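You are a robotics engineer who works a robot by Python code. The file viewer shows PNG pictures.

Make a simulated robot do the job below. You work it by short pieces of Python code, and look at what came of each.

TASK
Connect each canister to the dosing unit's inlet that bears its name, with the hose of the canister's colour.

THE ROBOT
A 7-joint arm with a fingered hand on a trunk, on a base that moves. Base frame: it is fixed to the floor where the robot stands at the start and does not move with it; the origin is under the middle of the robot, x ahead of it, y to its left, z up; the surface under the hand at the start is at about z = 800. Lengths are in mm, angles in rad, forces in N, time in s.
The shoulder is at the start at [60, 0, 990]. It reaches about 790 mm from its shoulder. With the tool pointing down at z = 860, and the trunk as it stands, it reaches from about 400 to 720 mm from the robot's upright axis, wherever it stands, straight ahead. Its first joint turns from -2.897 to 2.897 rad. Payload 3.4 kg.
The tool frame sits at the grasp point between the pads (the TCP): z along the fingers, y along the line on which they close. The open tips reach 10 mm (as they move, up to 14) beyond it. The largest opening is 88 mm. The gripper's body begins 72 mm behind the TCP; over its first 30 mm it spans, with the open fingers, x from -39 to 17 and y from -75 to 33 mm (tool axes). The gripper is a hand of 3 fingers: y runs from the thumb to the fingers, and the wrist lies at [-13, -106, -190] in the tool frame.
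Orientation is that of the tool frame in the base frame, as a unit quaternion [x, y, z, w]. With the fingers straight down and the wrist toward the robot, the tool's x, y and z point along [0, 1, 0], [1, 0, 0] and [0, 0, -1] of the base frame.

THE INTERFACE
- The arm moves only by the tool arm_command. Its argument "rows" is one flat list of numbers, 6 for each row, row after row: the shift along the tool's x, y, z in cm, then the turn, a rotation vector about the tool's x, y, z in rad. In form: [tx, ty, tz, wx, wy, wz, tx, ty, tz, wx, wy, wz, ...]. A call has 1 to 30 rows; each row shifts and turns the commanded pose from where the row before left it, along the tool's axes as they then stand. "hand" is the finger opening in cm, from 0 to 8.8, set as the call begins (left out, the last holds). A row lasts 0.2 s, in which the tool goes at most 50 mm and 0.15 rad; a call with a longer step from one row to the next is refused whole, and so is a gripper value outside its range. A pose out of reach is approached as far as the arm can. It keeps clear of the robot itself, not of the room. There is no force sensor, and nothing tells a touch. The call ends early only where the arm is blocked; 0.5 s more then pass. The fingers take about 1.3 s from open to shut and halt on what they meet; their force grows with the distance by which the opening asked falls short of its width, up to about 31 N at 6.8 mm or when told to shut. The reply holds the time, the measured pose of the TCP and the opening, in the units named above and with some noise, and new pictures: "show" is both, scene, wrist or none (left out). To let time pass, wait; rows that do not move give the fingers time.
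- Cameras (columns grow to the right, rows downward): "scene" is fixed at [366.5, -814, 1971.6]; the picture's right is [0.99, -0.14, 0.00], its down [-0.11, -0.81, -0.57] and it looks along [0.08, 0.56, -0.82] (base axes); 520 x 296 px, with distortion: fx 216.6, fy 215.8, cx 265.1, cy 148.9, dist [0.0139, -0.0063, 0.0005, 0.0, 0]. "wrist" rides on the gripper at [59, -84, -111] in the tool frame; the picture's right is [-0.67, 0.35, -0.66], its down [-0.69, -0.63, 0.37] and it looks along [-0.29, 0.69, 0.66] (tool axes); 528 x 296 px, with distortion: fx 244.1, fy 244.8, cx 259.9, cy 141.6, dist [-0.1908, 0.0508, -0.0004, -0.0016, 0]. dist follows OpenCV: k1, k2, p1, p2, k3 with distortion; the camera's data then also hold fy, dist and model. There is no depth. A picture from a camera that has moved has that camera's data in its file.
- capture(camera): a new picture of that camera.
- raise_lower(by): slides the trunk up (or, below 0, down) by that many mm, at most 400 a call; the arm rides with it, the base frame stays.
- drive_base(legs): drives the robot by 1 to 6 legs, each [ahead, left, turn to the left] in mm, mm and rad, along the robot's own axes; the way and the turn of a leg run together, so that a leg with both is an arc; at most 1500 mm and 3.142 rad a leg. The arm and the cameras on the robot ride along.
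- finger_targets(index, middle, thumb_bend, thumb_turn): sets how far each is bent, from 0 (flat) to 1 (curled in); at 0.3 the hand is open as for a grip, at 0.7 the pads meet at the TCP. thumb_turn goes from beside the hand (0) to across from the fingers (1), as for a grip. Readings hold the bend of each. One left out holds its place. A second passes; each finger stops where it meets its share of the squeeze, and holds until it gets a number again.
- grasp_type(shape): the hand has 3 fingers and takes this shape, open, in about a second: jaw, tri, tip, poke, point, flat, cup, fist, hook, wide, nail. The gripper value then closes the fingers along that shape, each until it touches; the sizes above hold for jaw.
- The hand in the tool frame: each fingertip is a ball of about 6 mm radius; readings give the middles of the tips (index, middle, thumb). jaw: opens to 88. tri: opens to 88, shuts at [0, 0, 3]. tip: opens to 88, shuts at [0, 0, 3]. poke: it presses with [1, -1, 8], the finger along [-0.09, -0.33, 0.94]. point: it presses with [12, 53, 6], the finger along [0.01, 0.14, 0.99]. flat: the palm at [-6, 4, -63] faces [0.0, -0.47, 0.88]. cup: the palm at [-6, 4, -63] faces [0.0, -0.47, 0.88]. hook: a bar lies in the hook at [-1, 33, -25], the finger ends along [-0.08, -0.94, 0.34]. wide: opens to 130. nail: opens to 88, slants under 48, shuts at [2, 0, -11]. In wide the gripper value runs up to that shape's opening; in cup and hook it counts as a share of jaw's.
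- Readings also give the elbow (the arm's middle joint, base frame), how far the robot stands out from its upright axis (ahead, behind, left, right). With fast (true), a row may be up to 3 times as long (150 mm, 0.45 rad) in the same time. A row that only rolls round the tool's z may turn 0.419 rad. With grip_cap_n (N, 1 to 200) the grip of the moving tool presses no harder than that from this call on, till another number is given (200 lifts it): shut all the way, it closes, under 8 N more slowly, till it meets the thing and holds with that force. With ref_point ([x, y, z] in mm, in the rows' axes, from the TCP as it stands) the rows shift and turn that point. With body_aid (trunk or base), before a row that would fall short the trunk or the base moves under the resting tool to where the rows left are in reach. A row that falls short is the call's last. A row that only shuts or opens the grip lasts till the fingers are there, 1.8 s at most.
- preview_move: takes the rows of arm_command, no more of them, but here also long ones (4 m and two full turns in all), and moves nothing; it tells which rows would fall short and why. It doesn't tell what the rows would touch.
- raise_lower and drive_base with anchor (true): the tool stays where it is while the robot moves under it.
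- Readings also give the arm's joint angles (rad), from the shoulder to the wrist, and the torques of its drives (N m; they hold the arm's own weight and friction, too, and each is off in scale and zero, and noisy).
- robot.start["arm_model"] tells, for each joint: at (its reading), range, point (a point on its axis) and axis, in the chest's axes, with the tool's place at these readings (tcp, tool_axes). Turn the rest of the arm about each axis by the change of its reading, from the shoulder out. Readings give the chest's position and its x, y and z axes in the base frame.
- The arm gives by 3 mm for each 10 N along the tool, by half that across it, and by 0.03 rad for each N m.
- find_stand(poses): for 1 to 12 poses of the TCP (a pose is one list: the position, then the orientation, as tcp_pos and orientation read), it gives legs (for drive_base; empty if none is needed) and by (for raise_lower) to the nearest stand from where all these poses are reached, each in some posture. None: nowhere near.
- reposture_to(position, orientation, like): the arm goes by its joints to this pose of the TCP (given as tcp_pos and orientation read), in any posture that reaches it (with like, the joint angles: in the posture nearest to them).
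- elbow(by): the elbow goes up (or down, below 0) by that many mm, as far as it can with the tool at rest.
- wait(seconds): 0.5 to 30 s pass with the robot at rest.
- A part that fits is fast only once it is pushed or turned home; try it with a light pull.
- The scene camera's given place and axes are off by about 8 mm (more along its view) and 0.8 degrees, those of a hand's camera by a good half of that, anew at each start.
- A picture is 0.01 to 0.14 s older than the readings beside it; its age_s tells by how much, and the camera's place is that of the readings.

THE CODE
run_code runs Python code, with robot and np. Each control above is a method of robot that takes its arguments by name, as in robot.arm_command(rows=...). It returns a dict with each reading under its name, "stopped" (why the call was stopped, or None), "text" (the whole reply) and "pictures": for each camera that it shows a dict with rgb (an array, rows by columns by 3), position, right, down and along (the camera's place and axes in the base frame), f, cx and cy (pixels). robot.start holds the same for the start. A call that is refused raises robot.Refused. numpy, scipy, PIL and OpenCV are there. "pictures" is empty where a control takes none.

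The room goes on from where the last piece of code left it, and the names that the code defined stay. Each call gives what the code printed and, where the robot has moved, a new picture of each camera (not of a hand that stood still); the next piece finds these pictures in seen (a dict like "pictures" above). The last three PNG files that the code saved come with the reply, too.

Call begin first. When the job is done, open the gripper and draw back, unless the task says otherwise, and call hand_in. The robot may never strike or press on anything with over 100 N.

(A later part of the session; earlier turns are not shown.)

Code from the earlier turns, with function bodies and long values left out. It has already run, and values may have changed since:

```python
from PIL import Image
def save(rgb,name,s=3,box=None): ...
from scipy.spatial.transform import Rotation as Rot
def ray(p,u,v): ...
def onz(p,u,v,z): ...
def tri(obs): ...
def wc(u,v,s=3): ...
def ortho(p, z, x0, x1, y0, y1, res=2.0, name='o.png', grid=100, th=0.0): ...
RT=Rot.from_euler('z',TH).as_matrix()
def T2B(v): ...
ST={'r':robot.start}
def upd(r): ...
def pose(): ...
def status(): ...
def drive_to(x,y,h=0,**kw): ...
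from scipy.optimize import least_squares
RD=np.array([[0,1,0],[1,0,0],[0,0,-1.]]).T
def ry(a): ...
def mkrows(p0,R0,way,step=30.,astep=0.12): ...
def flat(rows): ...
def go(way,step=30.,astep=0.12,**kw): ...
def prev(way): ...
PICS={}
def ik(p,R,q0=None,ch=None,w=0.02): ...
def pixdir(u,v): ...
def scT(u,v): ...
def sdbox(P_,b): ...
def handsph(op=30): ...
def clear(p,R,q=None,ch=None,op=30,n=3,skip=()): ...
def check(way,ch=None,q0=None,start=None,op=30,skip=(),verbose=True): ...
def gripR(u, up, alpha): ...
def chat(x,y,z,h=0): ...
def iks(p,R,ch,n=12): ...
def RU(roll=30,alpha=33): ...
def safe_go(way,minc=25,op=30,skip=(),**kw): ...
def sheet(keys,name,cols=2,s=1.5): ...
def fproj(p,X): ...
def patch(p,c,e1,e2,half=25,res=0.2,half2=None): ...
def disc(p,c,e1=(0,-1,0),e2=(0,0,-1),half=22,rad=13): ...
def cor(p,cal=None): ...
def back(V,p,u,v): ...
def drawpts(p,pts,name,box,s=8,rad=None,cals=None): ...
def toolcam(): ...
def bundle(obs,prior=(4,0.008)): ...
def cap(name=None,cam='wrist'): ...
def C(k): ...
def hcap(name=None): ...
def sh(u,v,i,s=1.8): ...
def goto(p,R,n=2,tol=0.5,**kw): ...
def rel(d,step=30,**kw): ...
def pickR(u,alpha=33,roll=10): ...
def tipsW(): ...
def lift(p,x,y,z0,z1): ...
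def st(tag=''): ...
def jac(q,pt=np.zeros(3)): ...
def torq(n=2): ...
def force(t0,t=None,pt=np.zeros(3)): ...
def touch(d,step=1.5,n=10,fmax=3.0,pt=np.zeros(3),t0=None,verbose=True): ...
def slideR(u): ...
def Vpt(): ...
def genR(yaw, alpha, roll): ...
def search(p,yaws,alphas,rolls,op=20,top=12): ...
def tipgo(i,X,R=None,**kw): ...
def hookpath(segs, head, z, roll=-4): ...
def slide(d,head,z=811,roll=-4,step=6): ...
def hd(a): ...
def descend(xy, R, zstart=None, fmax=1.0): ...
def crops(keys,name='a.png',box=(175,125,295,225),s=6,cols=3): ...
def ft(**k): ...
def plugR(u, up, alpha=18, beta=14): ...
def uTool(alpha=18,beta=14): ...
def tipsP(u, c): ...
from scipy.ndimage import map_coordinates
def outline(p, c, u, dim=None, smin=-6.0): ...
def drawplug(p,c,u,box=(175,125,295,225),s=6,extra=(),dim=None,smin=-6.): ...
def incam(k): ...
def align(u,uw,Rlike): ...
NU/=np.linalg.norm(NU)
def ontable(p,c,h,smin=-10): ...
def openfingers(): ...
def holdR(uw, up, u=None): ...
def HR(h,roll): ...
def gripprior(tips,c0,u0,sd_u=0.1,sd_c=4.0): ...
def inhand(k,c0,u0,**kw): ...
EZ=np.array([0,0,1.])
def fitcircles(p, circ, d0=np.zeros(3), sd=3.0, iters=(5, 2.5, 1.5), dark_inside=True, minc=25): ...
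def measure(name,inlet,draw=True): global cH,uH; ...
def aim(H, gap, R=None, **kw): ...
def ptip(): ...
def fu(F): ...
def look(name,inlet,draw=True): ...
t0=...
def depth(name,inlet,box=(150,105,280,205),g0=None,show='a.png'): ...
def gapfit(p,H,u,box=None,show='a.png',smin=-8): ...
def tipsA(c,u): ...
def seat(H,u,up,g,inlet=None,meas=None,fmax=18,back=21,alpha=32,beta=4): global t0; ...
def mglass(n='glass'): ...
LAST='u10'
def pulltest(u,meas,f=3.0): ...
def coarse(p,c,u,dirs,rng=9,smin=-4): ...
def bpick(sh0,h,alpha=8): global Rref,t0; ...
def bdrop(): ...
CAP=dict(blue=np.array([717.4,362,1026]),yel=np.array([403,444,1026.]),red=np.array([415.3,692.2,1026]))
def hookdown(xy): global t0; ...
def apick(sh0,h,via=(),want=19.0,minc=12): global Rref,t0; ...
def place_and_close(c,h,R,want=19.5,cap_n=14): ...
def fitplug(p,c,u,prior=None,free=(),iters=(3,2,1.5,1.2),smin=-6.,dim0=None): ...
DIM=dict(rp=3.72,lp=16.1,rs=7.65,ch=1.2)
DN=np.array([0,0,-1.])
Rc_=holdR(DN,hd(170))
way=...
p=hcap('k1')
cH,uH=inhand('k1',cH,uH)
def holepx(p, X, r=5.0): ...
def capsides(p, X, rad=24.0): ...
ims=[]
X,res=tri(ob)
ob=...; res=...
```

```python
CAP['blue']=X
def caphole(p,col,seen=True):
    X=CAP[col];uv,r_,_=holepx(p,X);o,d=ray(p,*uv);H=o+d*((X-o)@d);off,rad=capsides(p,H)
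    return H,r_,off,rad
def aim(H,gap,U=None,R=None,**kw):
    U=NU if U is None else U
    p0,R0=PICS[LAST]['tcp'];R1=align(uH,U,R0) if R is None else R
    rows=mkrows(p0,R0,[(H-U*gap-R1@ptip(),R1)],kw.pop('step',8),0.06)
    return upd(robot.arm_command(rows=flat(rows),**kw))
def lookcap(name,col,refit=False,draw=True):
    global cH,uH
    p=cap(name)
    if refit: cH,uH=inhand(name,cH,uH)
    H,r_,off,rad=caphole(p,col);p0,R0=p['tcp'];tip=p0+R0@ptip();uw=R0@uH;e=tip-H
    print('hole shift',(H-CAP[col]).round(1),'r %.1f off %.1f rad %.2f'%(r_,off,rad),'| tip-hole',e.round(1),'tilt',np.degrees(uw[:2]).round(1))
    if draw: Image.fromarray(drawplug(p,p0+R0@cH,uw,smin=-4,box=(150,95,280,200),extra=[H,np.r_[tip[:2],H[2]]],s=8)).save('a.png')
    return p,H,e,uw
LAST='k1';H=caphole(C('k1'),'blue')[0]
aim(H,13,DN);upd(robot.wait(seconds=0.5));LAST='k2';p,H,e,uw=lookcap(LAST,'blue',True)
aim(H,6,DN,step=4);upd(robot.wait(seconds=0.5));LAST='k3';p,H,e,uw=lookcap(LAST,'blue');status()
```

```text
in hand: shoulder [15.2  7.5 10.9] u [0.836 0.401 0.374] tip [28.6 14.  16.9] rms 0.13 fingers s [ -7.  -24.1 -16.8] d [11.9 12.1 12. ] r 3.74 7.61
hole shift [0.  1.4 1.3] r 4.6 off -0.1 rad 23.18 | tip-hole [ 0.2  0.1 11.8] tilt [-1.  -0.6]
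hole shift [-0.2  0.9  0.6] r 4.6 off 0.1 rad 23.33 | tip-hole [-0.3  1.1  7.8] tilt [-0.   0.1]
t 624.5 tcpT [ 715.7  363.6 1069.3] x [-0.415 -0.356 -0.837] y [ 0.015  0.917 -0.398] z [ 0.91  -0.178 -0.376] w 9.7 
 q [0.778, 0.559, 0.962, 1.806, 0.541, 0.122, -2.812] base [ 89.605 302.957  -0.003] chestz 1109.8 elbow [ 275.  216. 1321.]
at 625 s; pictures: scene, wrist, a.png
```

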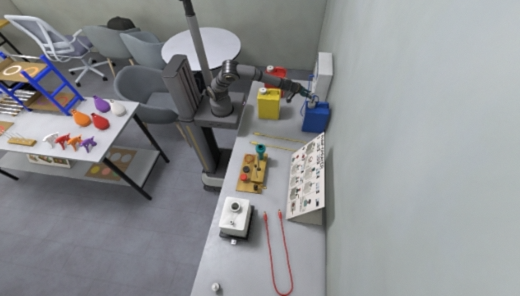

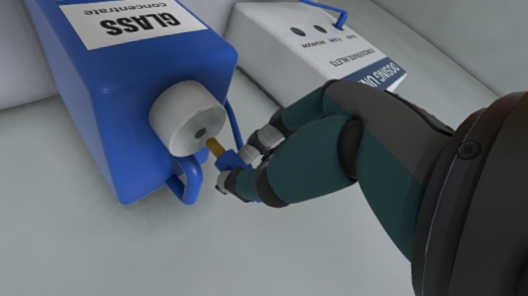

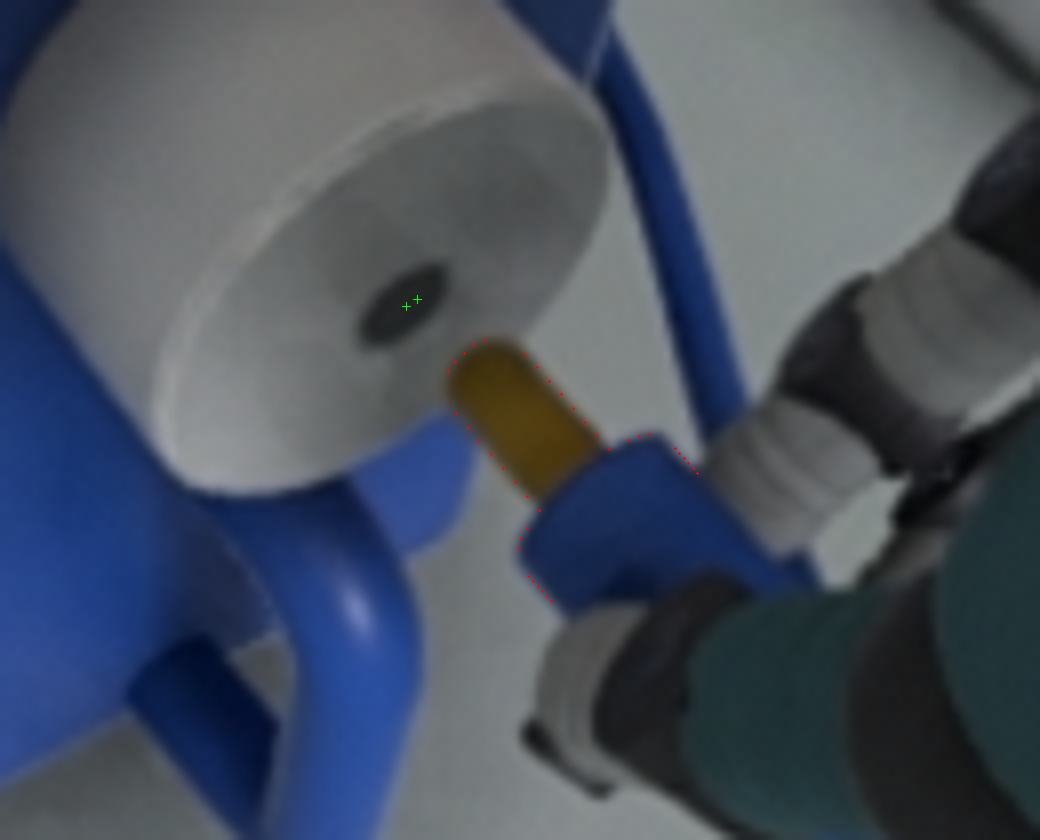

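```python
def feed(U,n=8,fmax=3.5,step=2,show=None):
    global t0
    for i in range(n):
        rel(U*step);F=force(t0,torq(1),pt=ptip());p=cap('fd');p0,R0=p['tcp'];tip=p0+R0@ptip()
        print('F',F.round(1),'tip-hole (readings)',(tip-H).round(1),'w',ST['r']['width'],show(p) if show else '')
        if -F@U>fmax: break
    Image.fromarray(drawplug(p,p0+R0@cH,R0@uH,smin=-4,box=(160,105,280,200),s=8)).save('a.png')
def capchk(p):
    p0,R0=p['tcp'];tip=p0+R0@ptip();return np.round(capsides(p,np.r_[tip[:2],H[2]]),2)
aim(H,2.0,DN,R=PICS[LAST]['tcp'][1],step=4);t0=torq(2);print(capchk(cap('fd')))
feed(DN,6,3.5,show=capchk)
```

```text
[-0.85 23.45]
F [-0.5  0.8  3.5] tip-hole (readings) [ 1.8 -0.3  1.2] w 9.7 [-0.83 23.33]
at 634 s; pictures: scene, wrist, a.png
```

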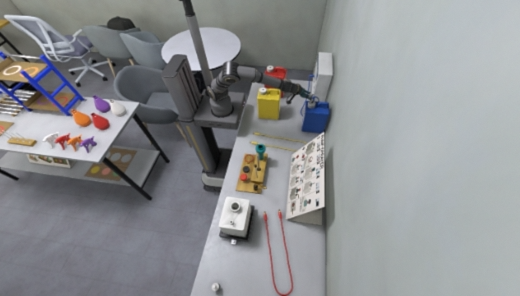

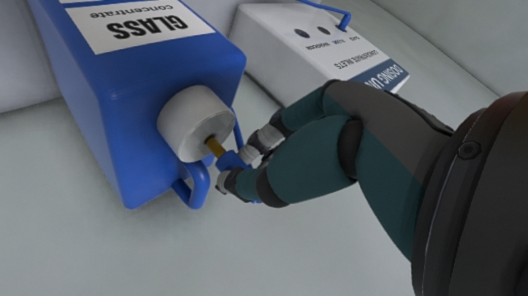

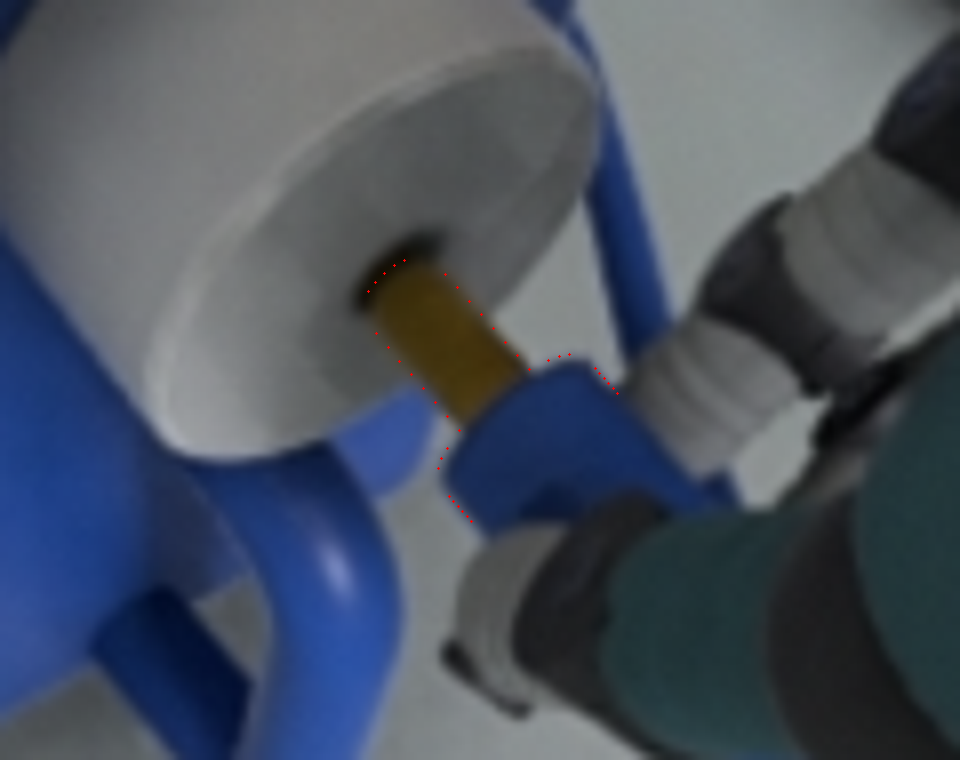

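```python
p=C('fd');v=H-p['position'];print('view elevation',np.degrees(np.arcsin(-v[2]/np.linalg.norm(v))));v[2]=0;v/=np.linalg.norm(v);e=np.cross(EZ,v);print(v,e)
def pxs(u,v,box=(160,105),s=8): return (u/s+box[0]-.5,v/s+box[1]-.5)
d=onz(p,*pxs(400,271),1026)-onz(p,*pxs(400,289),1026);print(d)
rel([0,0,2.5]);rel(d*0.9);t0=torq(2);print(capchk(cap('fd')))
feed(DN,5,3.0,step=1.5,show=capchk)
```

```text
view elevation 25.27969354666237
[0.851 0.525 0.   ] [-0.525  0.851  0.   ]
[-2.822 -0.578  0.   ]
[ 0.   23.15]
F [0.  0.2 0.7] tip-hole (readings) [-1.1 -2.6  0.8] w 9.7 [-0.38 23.08]
F [-0.4 -0.1  0.4] tip-hole (readings) [-1.8 -2.4 -1.1] w 9.7 [-0.5 22.9]
F [0.1 0.6 0.6] tip-hole (readings) [-1.2 -2.6 -1.2] w 9.7 [-1.   22.95]
F [-0.5 -0.   1.9] tip-hole (readings) [-0.8 -1.2 -3.4] w 9.7 [-0.48 22.93]
F [-0.3  0.3  3.3] tip-hole (readings) [-1.4 -0.9 -4. ] w 9.5 [ 0.05 22.85]
at 644 s; pictures: scene, wrist, a.png
```

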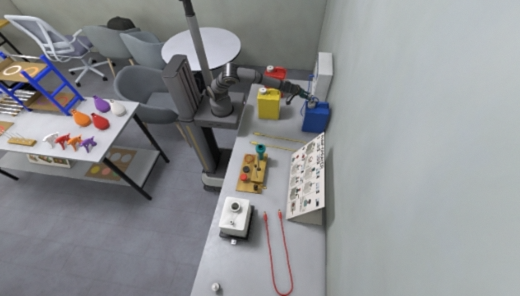

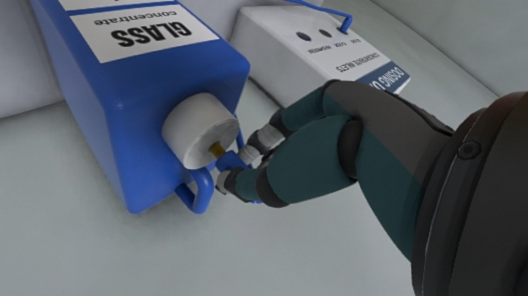

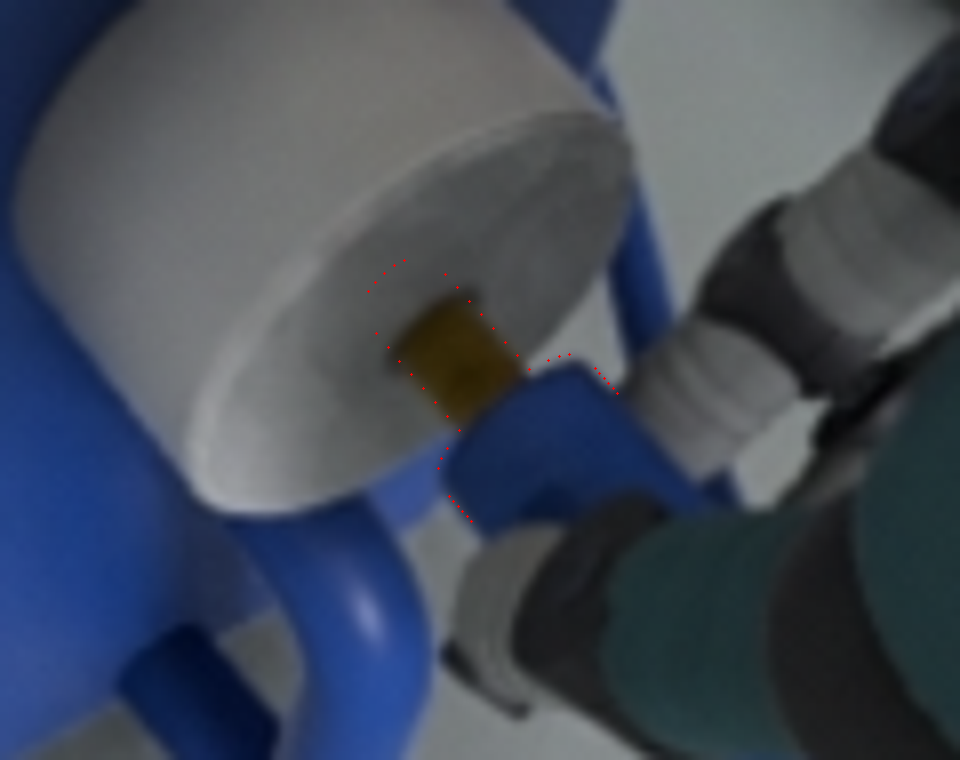

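```python
feed(DN,4,7.0,step=2,show=capchk)
```

```text
F [-0.9  0.4  4.9] tip-hole (readings) [-2.2 -1.4 -5.7] w 9.4 [ 0.13 22.88]
F [-0.9  0.2  3.8] tip-hole (readings) [-1.3 -1.3 -7.2] w 9.4 [ 0.26 22.81]
F [-0.4  0.6  4.6] tip-hole (readings) [-2.6 -2.3 -9.1] w 9.4 [-0.05 22.85]
F [-0.6  1.1  6.4] tip-hole (readings) [ -1.8  -1.8 -11. ] w 9.5 [-0.05 22.9 ]
at 648 s; pictures: scene, wrist, a.png
```

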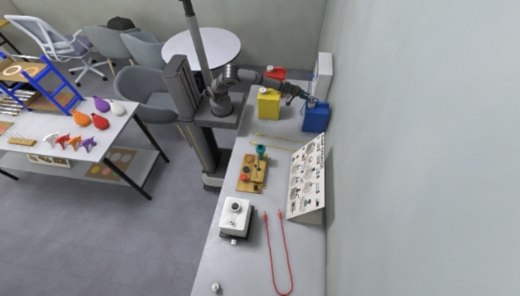

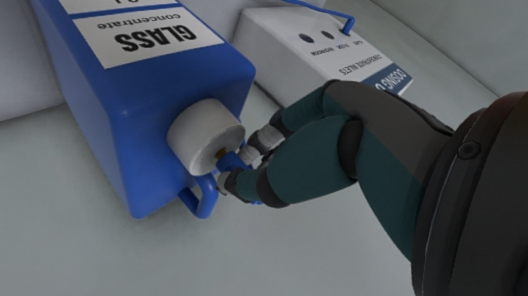

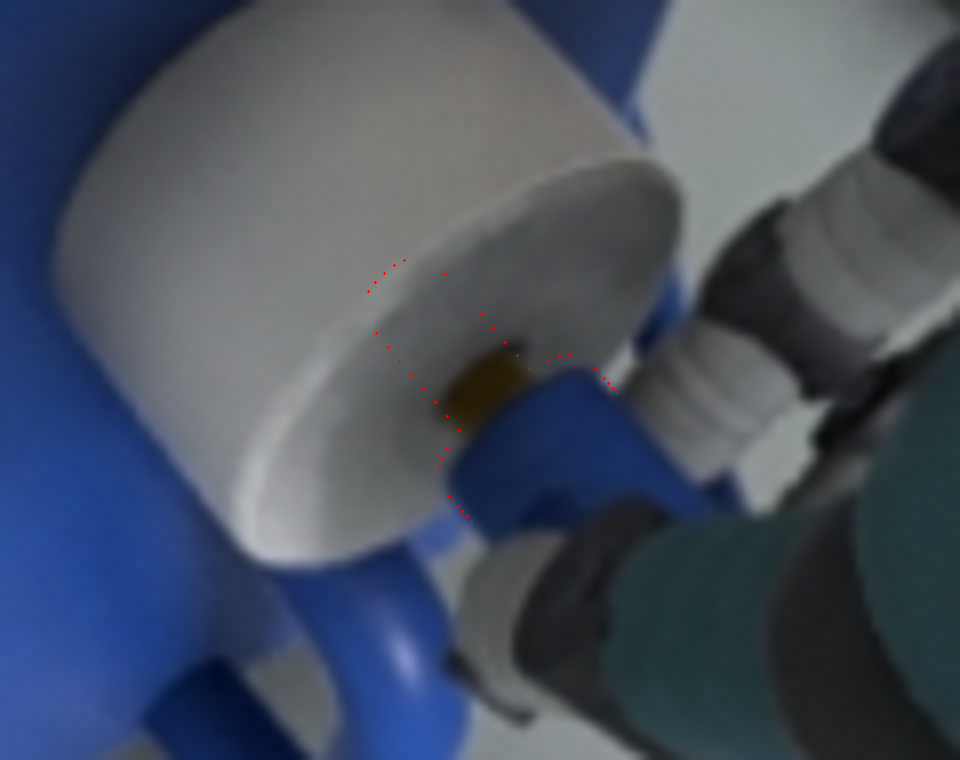

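```python
feed(DN,7,13.0,step=1.5,show=capchk)
```

```text
F [-0.6  1.3  9. ] tip-hole (readings) [ -1.7  -1.4 -11.4] w 9.5 [ 0.5 22.8]
F [-0.6  2.  10. ] tip-hole (readings) [ -3.4  -2.3 -11.1] w 9.5 [ 0.3 22.8]
F [-0.7  1.6 10.4] tip-hole (readings) [ -3.2  -1.2 -13.4] w 10.1 [ 0.81 22.76]
F [-1.1  1.8 11.4] tip-hole (readings) [ -2.9  -0.9 -14.5] w 10.2 [ 0.95 22.7 ]
F [-1.1  2.9 11.8] tip-hole (readings) [ -3.7  -1.6 -16.4] w 10.2 [ 0.53 22.78]
F [-2.2  2.2 13.8] tip-hole (readings) [ -3.6  -0.6 -16.7] w 10.0 [ 0.85 22.8 ]
at 654 s; pictures: scene, wrist, a.png
```

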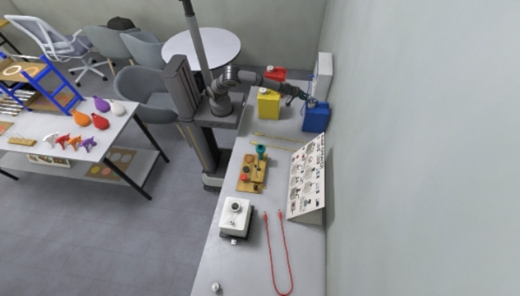

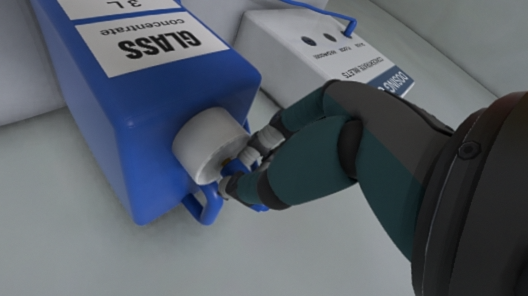

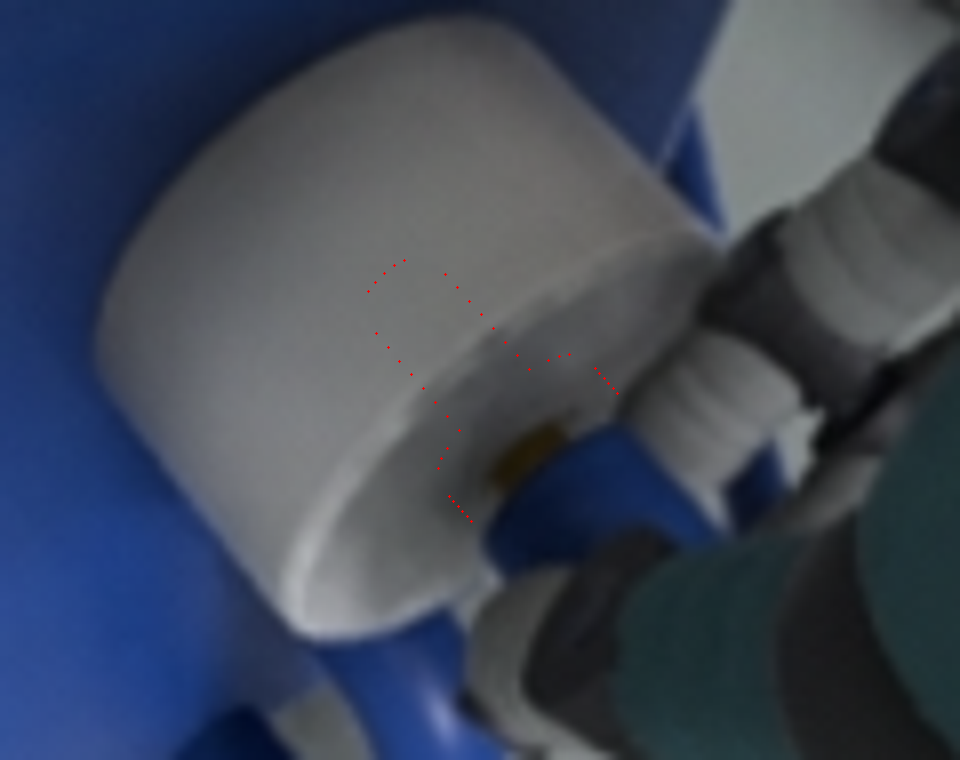

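```python
CAPR=23.15;CAPH=27.0
def capfit(p,X,h=None,sd=3.0):
    # fit the cap's sides and its lower rim (white against the canister's colour)
    h=CAPH if h is None else h;img=p['rgb'].astype(float);sat=(img.max(2)-img.min(2))/(img.max(2)+20);d=np.zeros(3)
    def model(X):
        v=p['position']-X;v[2]=0;D=np.linalg.norm(v);v/=D;e=np.cross(EZ,v);a0=np.arccos(CAPR/D);P_=[];T=[];N=[]
        for sg in(1,-1):
            for z in np.linspace(-4,-h+3,10): n=np.cos(a0)*v+sg*np.sin(a0)*e;P_.append(X+CAPR*n+[0,0,z]);T.append(EZ);N.append(n)
        for a in np.radians(np.linspace(-50,50,17)): n=np.cos(a)*v+np.sin(a)*e;P_.append(X+CAPR*n-[0,0,h]);T.append(np.cross(EZ,n));N.append(-EZ)
        return np.array(P_),np.array(T),np.array(N)
    for rg in(8,3,1.5):
        P_,T,N=model(X+d);uv=fproj(p,P_);t=fproj(p,P_+T*.3)-uv;n=np.c_[-t[:,1],t[:,0]];n/=np.linalg.norm(n,axis=1)[:,None];n*=np.sign(((fproj(p,P_+.3*N)-uv)*n).sum(1))[:,None]
        ds=np.arange(-rg-.75,rg+.76,.125);pts=uv[:,None]+n[:,None]*ds[None,:,None]
        pr=np.stack([map_coordinates(img[...,k],[pts[...,1],pts[...,0]],order=3,mode='nearest') for k in range(3)],-1);ps=map_coordinates(sat,[pts[...,1],pts[...,0]],order=1,mode='nearest')
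        g=np.linalg.norm(pr[:,12:]-pr[:,:-12],axis=2);dsat=ps[:,12:]-ps[:,:-12];dd=ds[6:-6];k=(g*(dsat>0.06)).argmax(1);i=np.arange(len(k));ok=(dsat[i,k]>0.06)&(k>0)&(k<len(dd)-1)&(g[i,k]>15);tg=uv+n*dd[k][:,None]
        s=least_squares(lambda x:np.r_[((fproj(p,model(X+x)[0])-tg)*n).sum(1)[ok]/.25,x/sd],d,loss='cauchy');d=s.x
    return X+d,(ok[:10].sum(),ok[10:20].sum(),ok[20:].sum())
for k in('k1','k2','k3'):
    q=C(k);Hh=caphole(q,'blue')[0];Xf,cnt=capfit(q,Hh);o,dv=ray(q,*fproj(q,Hh)[0]);print(k,(Xf-Hh).round(2),cnt,'off ray',(Xf-(o+dv*((Xf-o)@dv))).round(2))
rel([0,0,3]);upd(robot.arm_command(rows=[0]*6,grip_cap_n=200))
ft(index=0.50,middle=0.55,thumb_bend=0.55,thumb_turn=0.97)
rel([0,0,12],step=4);p=hcap('k4');save(p['rgb'],'a.png',6,(140,70,300,220))
```

```text
k1 [-0.3  -0.2   0.31] (np.int64(10), np.int64(10), np.int64(17)) off ray [0.05 0.01 0.09]
k2 [-0.12  0.    0.17] (np.int64(10), np.int64(10), np.int64(17)) off ray [0.   0.08 0.08]
k3 [-0.8 -0.6  0.6] (np.int64(10), np.int64(10), np.int64(17)) off ray [ 0.09 -0.07  0.07]
{'index': 0.5, 'middle': 0.55, 'thumb_bend': 0.55, 'thumb_turn': 0.97} -> [0.53, 0.55, 0.53, 0.97] [[6.8, 22.3, 4.9], [-9.2, 24.1, 0.0], [5.1, -26.5, 2.8]] 34.2
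at 659 s; pictures: scene, wrist, a.png
```

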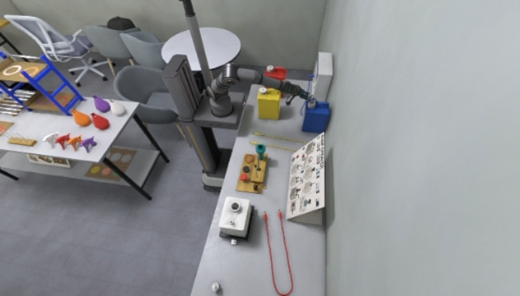

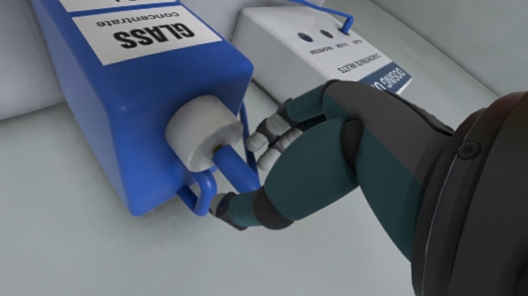

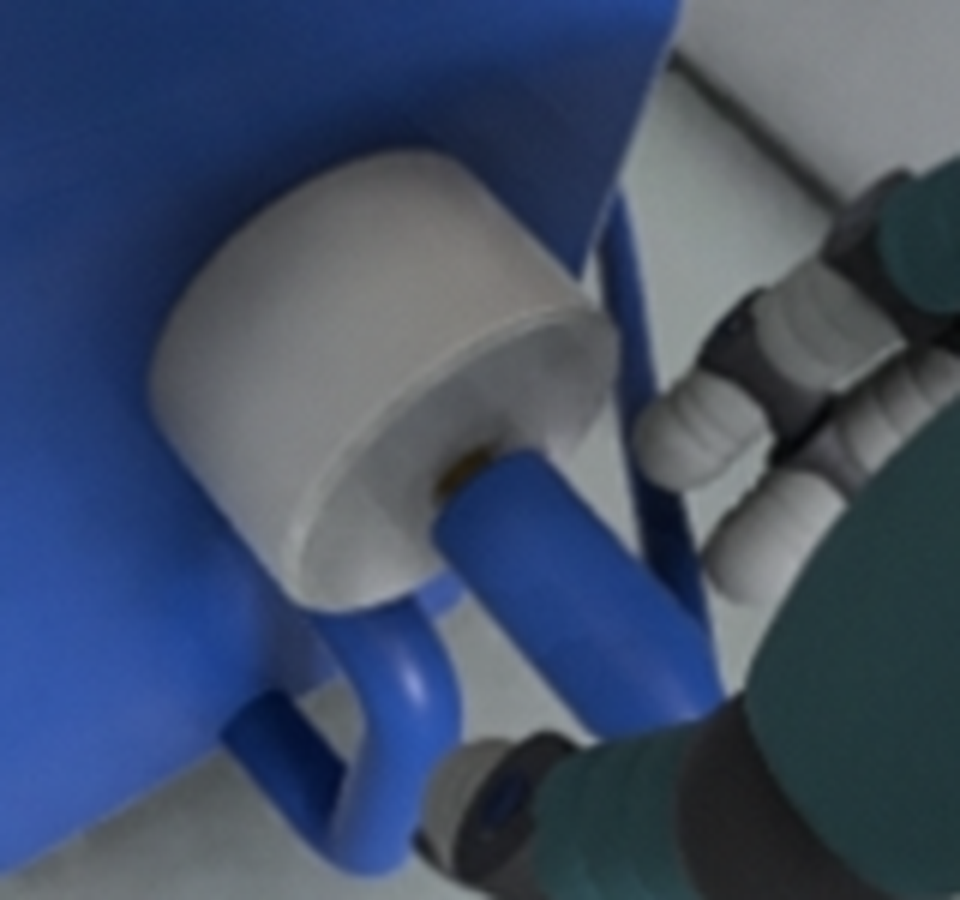

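```python
def mcap(col):
    p=cap('s');Hh,cnt=capfit(p,CAP[col]);return gapfit(p,Hh,DN,smin=-3)
LAST='k4';H,cnt=capfit(C('k4'),CAP['blue']);print(H,cnt);p,H,g=gapfit(C('k4'),H,DN)
seat(H,DN,hd(170),g,meas=lambda:mcap('blue'),fmax=15,back=20,alpha=28,beta=4)
```

```text
[ 719.42   361.152 1026.704] (np.int64(10), np.int64(9), np.int64(17))
gap shoulder to face 4.0 score 26.8
[[-14.4  22.   -2.5]
 [-26.1  23.4   3.3]
 [-20.6 -19.6   0.4]]
[[-14.4   9.3  -0.2]
 [-28.5   5.9   5.9]
 [-20.5  -9.5   2.8]] 0.6 [2.3 1.  2.4]
F along -7.1 [4.  1.4 7.1] w 0.0 tcp along -24.9 gap shoulder to face 4.0 score 18.7
F along -10.0 [ 4.7  1.7 10. ] w 0.0 tcp along -24.7 gap shoulder to face 4.0 score 18.3
F along -14.0 [ 3.5  2.3 14. ] w 0.0 tcp along -24.1 gap shoulder to face 3.8 score 19.4
F along -18.5 [ 3.   2.6 18.5] w 0.0 tcp along -23.7 gap shoulder to face 4.0 score 17.6
at 669 s; pictures: scene, wrist, a.png
```

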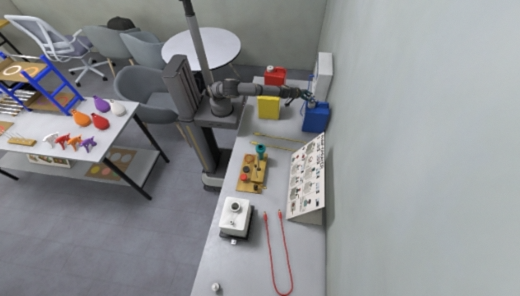

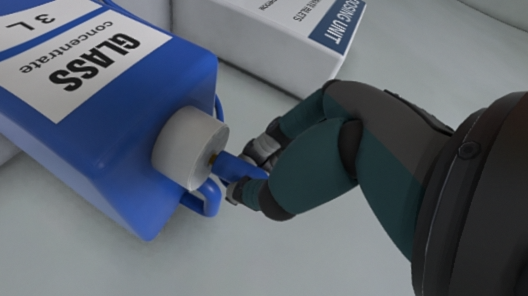

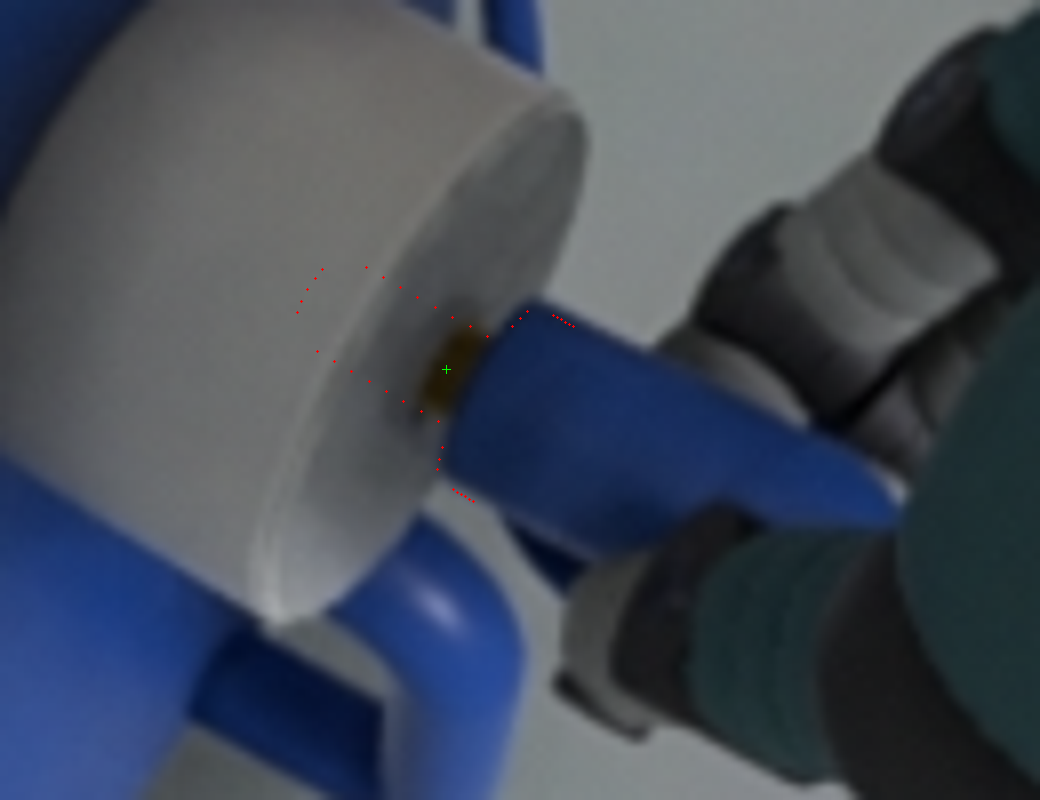

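```python
def press(u,meas,fmax=25,n=10,step=1.2):
    F=force(t0,torq(1));done=0
    for i in range(n):
        lat=F-u*(F@u);adv=step if -F@u<fmax and np.linalg.norm(lat)<3 else 0
        rel(u*adv+np.clip(lat*0.3,-1.5,1.5));F=force(t0,torq(1));print('F along %.1f'%(F@u),F.round(1),'w',ST['r']['width'],'tcp along %.1f'%((pose()[0]-H)@u),end=' ')
        p,H2,g2=meas()
        if g2<1.0 and -F@u>13: break
press(DN,lambda:mcap('blue'))
```

```text
F along -18.7 [ 3.5  1.8 18.7] w 0.0 tcp along -23.4 gap shoulder to face 3.8 score 20.1
F along -18.2 [ 2.   1.1 18.2] w 0.0 tcp along -23.3 gap shoulder to face 3.8 score 18.6
F along -20.0 [ 1.9  1.1 20. ] w 0.0 tcp along -23.0 gap shoulder to face 3.8 score 19.1
F along -19.4 [ 0.7  0.6 19.4] w 0.0 tcp along -23.0 gap shoulder to face 3.8 score 17.6
F along -21.8 [ 2.4  1.  21.8] w 0.0 tcp along -22.8 gap shoulder to face 3.8 score 17.0
F along -14.7 [ 1.9 -0.3 14.7] w 0.0 tcp along -19.9 gap shoulder to face 0.2 score 14.3
at 675 s; pictures: scene, wrist, a.png
```

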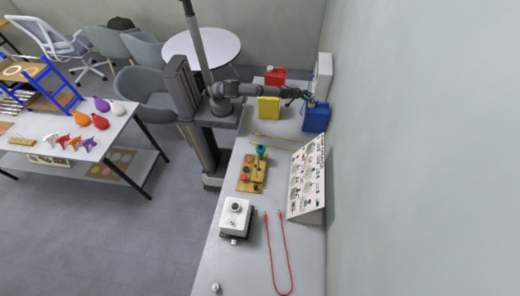

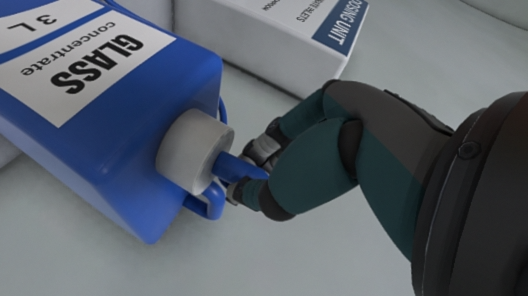

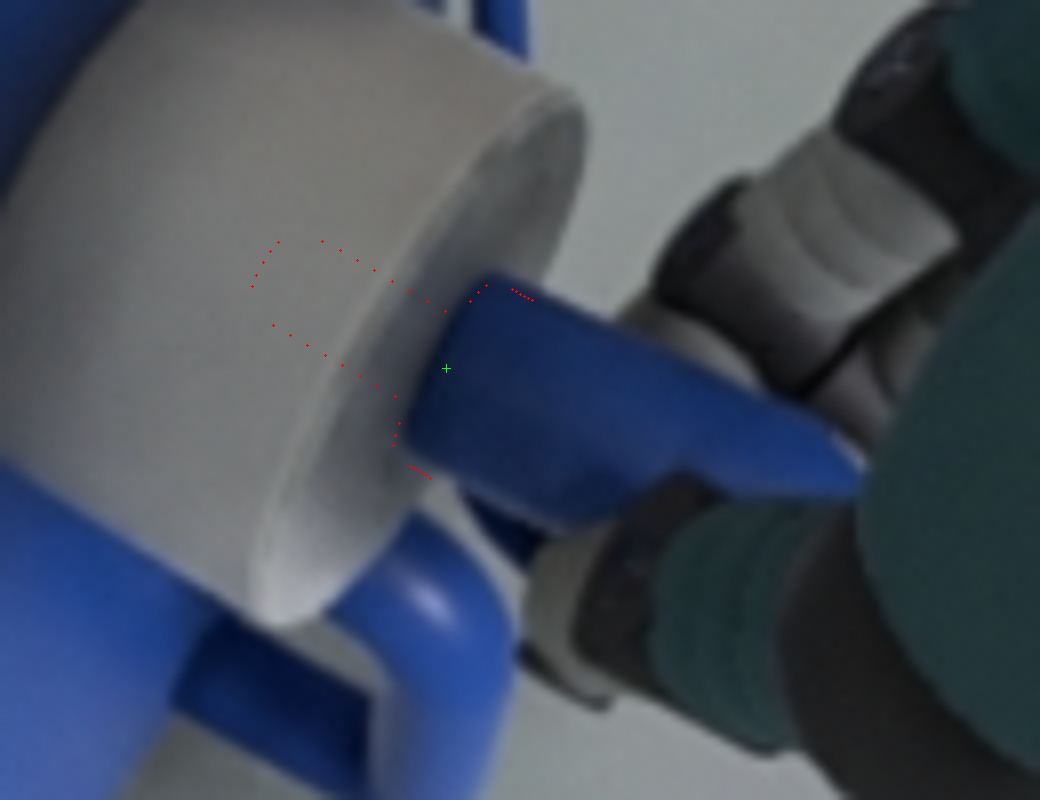

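```python
def pulltest(u,meas,f=3.0):
    rel(-u*3,step=2)
    for i in range(9):
        rel(-u*1.2);F=force(t0,torq(1));print('F along %.1f'%(F@u),'w',ST['r']['width'],end=' ');meas()
        if F@u>f: break
    rel(u*1.2)
pulltest(DN,lambda:mcap('blue'))
upd(robot.arm_command(rows=[0]*12,hand=3.4))
rel(-pose()[1][:,2]*40,step=8);mcap('blue');rel([-30,-10,30]);status()
save(cap('k5')['rgb'],'b.png',2.5)
```

```text
F along -6.6 w 0.0 gap shoulder to face 0.2 score 14.8
F along -2.8 w 0.0 gap shoulder to face 0.2 score 14.2
F along -1.6 w 0.0 gap shoulder to face 0.2 score 14.2
F along 2.3 w 0.0 gap shoulder to face 0.2 score 14.2
F along 13.0 w 0.0 gap shoulder to face 0.4 score 13.3
gap shoulder to face 0.6 score 24.2
t 686.2 tcpT [ 656.6  360.5 1098.7] x [-0.472  0.015 -0.881] y [ 0.147  0.987 -0.062] z [ 0.869 -0.159 -0.468] w 36.0 
 q [1.316, 0.674, 1.51, 2.082, 0.445, -0.009, -2.508] base [ 89.605 302.957  -0.003] chestz 1109.2 elbow [ 220.  150. 1311.]
at 686 s; pictures: scene, wrist, a.png, b.png
```

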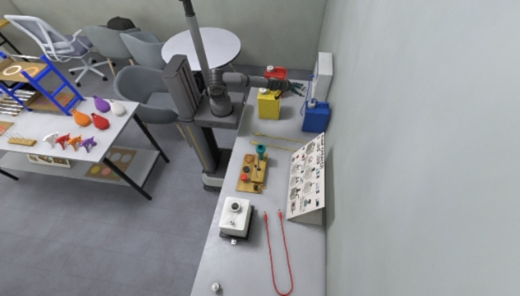

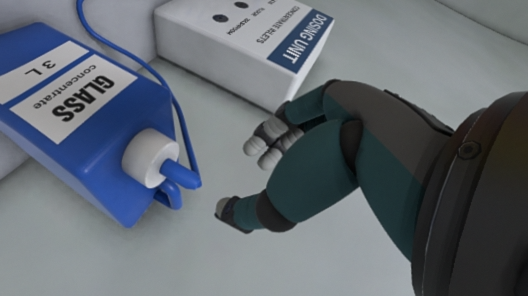

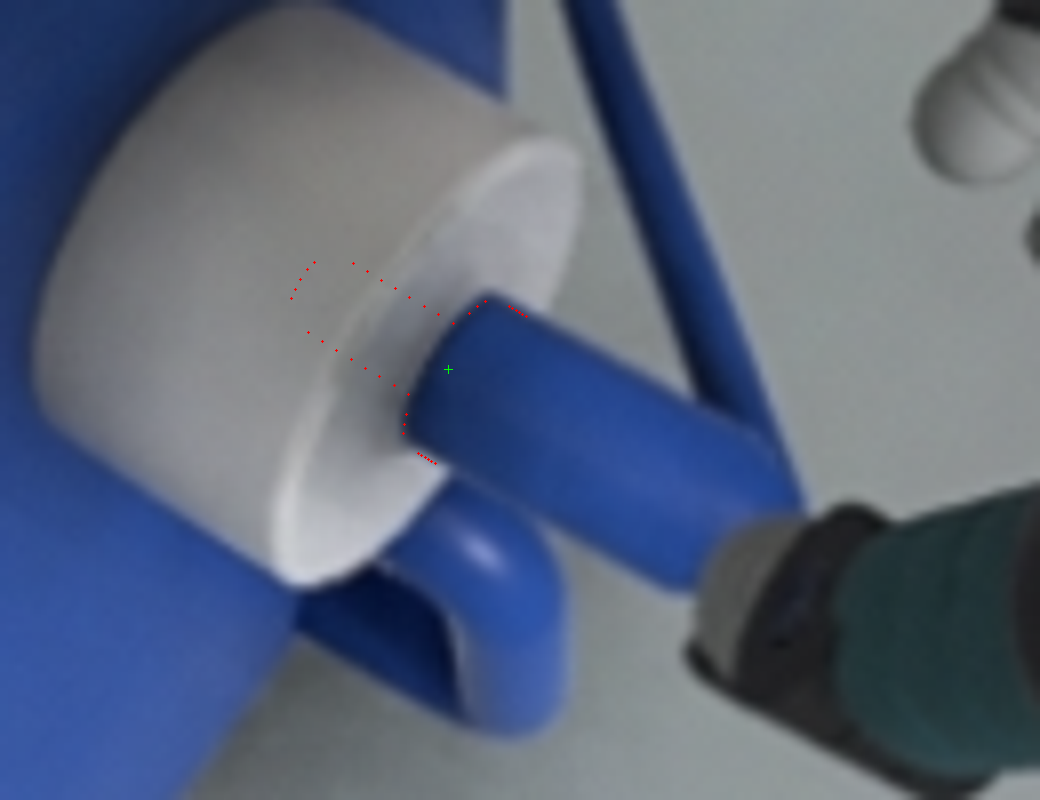

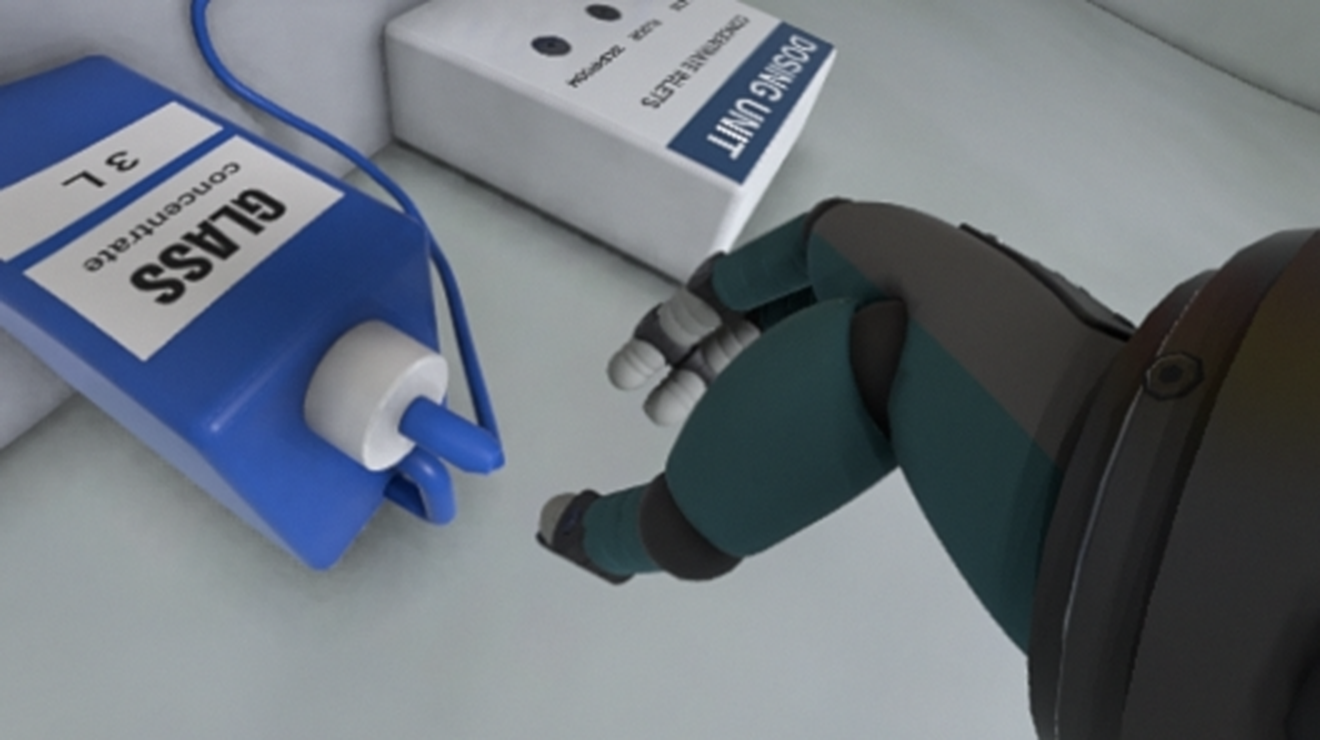

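```python
safe_go([([560,330,1160],holdR([-1,0,-1],hd(150))),([450,300,1220],RD)]);status()
drive_to(-90,260)
safe_go([([330,360,1130],ry(10)@RD)]);p=hcap('yc1');save(p['rgb'],'a.png',2.5)
safe_go([([360,190,950],ry(10)@RD)]);p=hcap('yp1');ortho(p,807.7,320,480,130,290,0.25,'b.png',10);status()
```

```text
t 693.1 tcpT [ 449.3  298.5 1220.3] x [-0.003  1.     0.003] y [1.    0.003 0.002] z [ 0.002  0.003 -1.   ] w 36.0 
 q [1.295, -0.824, 0.606, 2.046, 0.885, 1.325, -0.752] base [ 89.605 302.957  -0.003] chestz 1110.8 elbow [ 118.  477. 1308.]
t 700.5 tcpT [358.2 192.4 951.3] x [0.004 1.    0.002] y [ 0.985 -0.003 -0.173] z [-0.173  0.002 -0.985] w 36.0 
 q [2.285, -0.646, 1.874, 2.119, 1.316, 0.712, -1.206] base [-101.871  258.955    0.007] chestz 1110.0 elbow [  89.  366. 1313.]
at 701 s; pictures: scene, wrist, a.png, b.png
```

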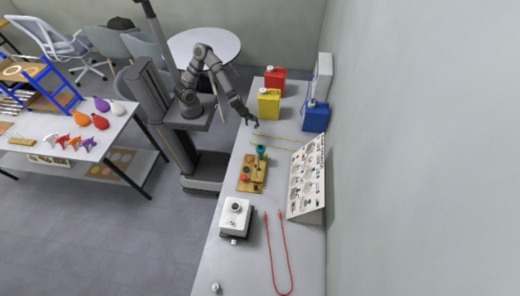

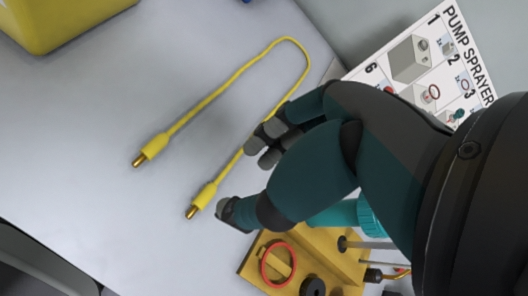

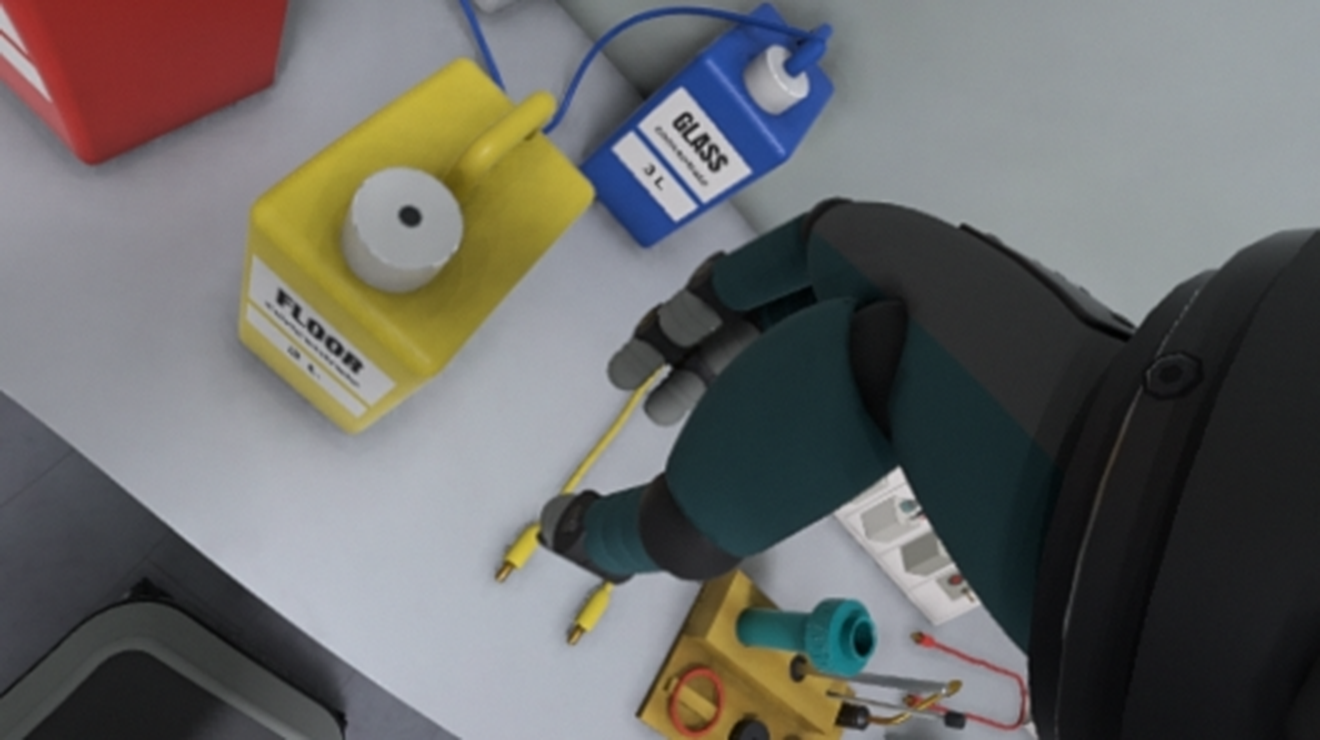

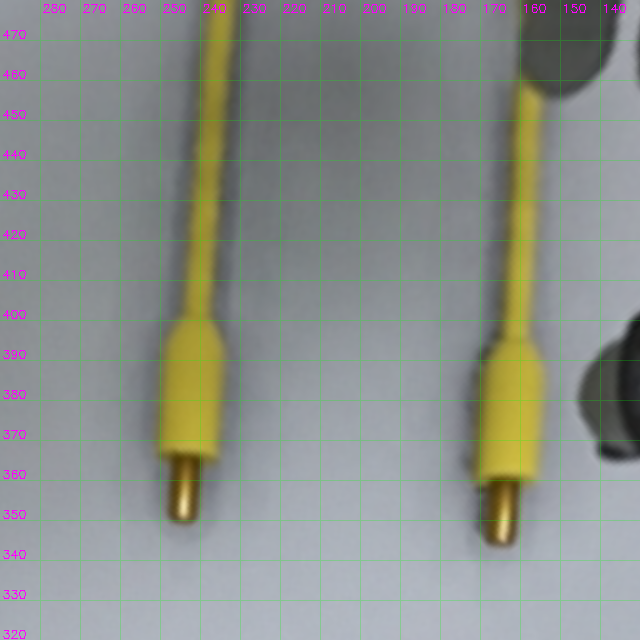

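```python
X0=onz(C('yc1'),*wc(410,215,2.5),1026);print(X0)
ob=[(C(k),*holepx(C(k),X0)[0]) for k in('yc1','v1','b5')];Xc,res=tri(ob);print(Xc,res,[capfit(C(k),Xc) for k in('yc1','v1')]);CAP['yel']=Xc
sh0,h=ontable(C('yp1'),[366,243],176)
via=[([370,240,950],genR(140,10,0))]
R=plugR(hd(h),[0,0,1],16,14);prev(via+[([385,242,880],R),([385,242,811],R)])
res_=apick(sh0,h,via=via,want=19.5)
if res_: cH,uH=res_
```

```text
[ 397.127  443.968 1026.   ]
code83:8: RuntimeWarning: divide by zero encountered in divide
  w=np.clip((hi-g)/(hi-lo)*2-0.6,0,1)*m;c=(G*w[...,None]).sum((0,1))/w.sum()
code83:8: RuntimeWarning: invalid value encountered in divide
  w=np.clip((hi-g)/(hi-lo)*2-0.6,0,1)*m;c=(G*w[...,None]).sum((0,1))/w.sum()
[nan nan nan] [[nan, nan], [nan, nan], [nan, nan]] [(array([nan, nan, nan]), (np.int64(0), np.int64(0), np.int64(0))), (array([nan, nan, nan]), (np.int64(0), np.int64(0), np.int64(0)))]
shoulder [365.7 243.5 807.7] heading 176.1 rms 0.22
would fall short: row 3 (row 3: joint 1, 2 at its end (1 is at the shoulder); short by 53.0 mm and 0.0 rad; another posture of the arm reaches the last pose; with body_aid the robot looks for a place from which the rows are in reach)
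fingertips at the last pose, as now bent (base frame): [[433.0, 146.0, 810.0], [448.0, 145.0, 806.0], [433.0, 99.0, 807.0]]
  -> [370. 240. 950.] ikerr 0.0 q [ 2.72 -0.72  2.21  1.84  1.35  1.28 -1.93] worst (113, 'yel', 'fi')
  -> [385. 242. 880.] ikerr 0.0 q [ 2.85 -1.45  1.97  1.06  1.55  1.99 -2.33] worst (61, 'teal', 'fore')
  -> [385. 242. 835.] ikerr 8.9 q [ 2.85 -1.46  2.09  1.11  1.49  1.85 -2.38] worst (37, 'teal', 'wrist')
  -> [385. 242. 811.] ikerr 15.1 q [ 2.85 -1.46  2.15  1.13  1.46  1.76 -2.4 ] worst (27, 'teal', 'wrist')
NOT GOING
at 701 s; pictures: scene, wrist
```

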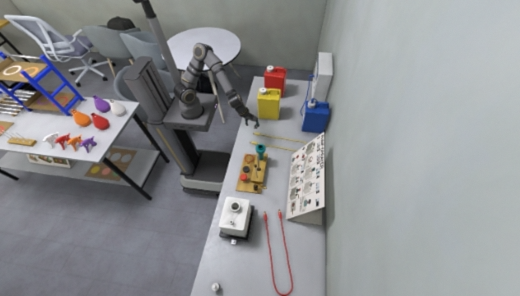

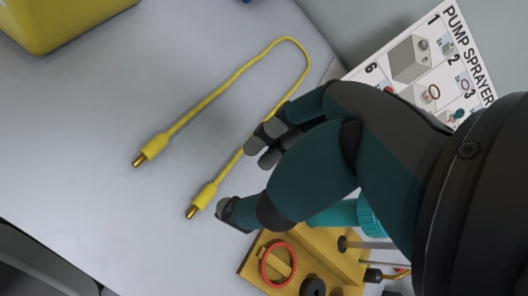

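```python
def repost(p,R,like):
    r=upd(robot.reposture_to(position=[float(x) for x in T2B(p)],orientation=[float(x) for x in Rot.from_matrix(RT@R).as_quat()],like=[float(x) for x in like]));status();return r
safe_go([([340,240,1250],RD)])
q,e=ik([340,240,1250],RD,[0,0,0,1.5,0,1,0]);print(q,e)
repost([340,240,1250],RD,q)
CAP['yel']=X0
ob=[(C(k),*holepx(C(k),X0)[0]) for k in('yc1','v1')]+[(C('b5'),*wc(15,294,2.5))];Xc,res=tri(ob);print(Xc,res,[capfit(C(k),Xc) for k in('yc1','v1')]);CAP['yel']=Xc
```

```text
[ 0.025 -0.231 -0.076  1.694  0.047  1.034 -0.106] 0.00011323528400650958
t 706.2 tcpT [ 340.8  239.3 1249.3] x [ 0.001  1.    -0.   ] y [ 1.    -0.001 -0.003] z [-0.003 -0.    -1.   ] w 36.0 
 q [0.099, -0.225, -0.019, 1.688, 0.072, 1.04, -0.124] base [-101.871  258.955    0.007] chestz 1110.9 elbow [ -69.  261. 1374.]
[ 398.815  444.934 1024.885] [[0.2, -1.5], [-0.5, 0.3], [-1.4, 0.4]] [(array([ 399.789,  444.404, 1020.027]), (np.int64(10), np.int64(9), np.int64(17))), (array([ 398.029,  445.187, 1027.663]), (np.int64(9), np.int64(8), np.int64(17)))]
at 706 s; pictures: scene, wrist
```

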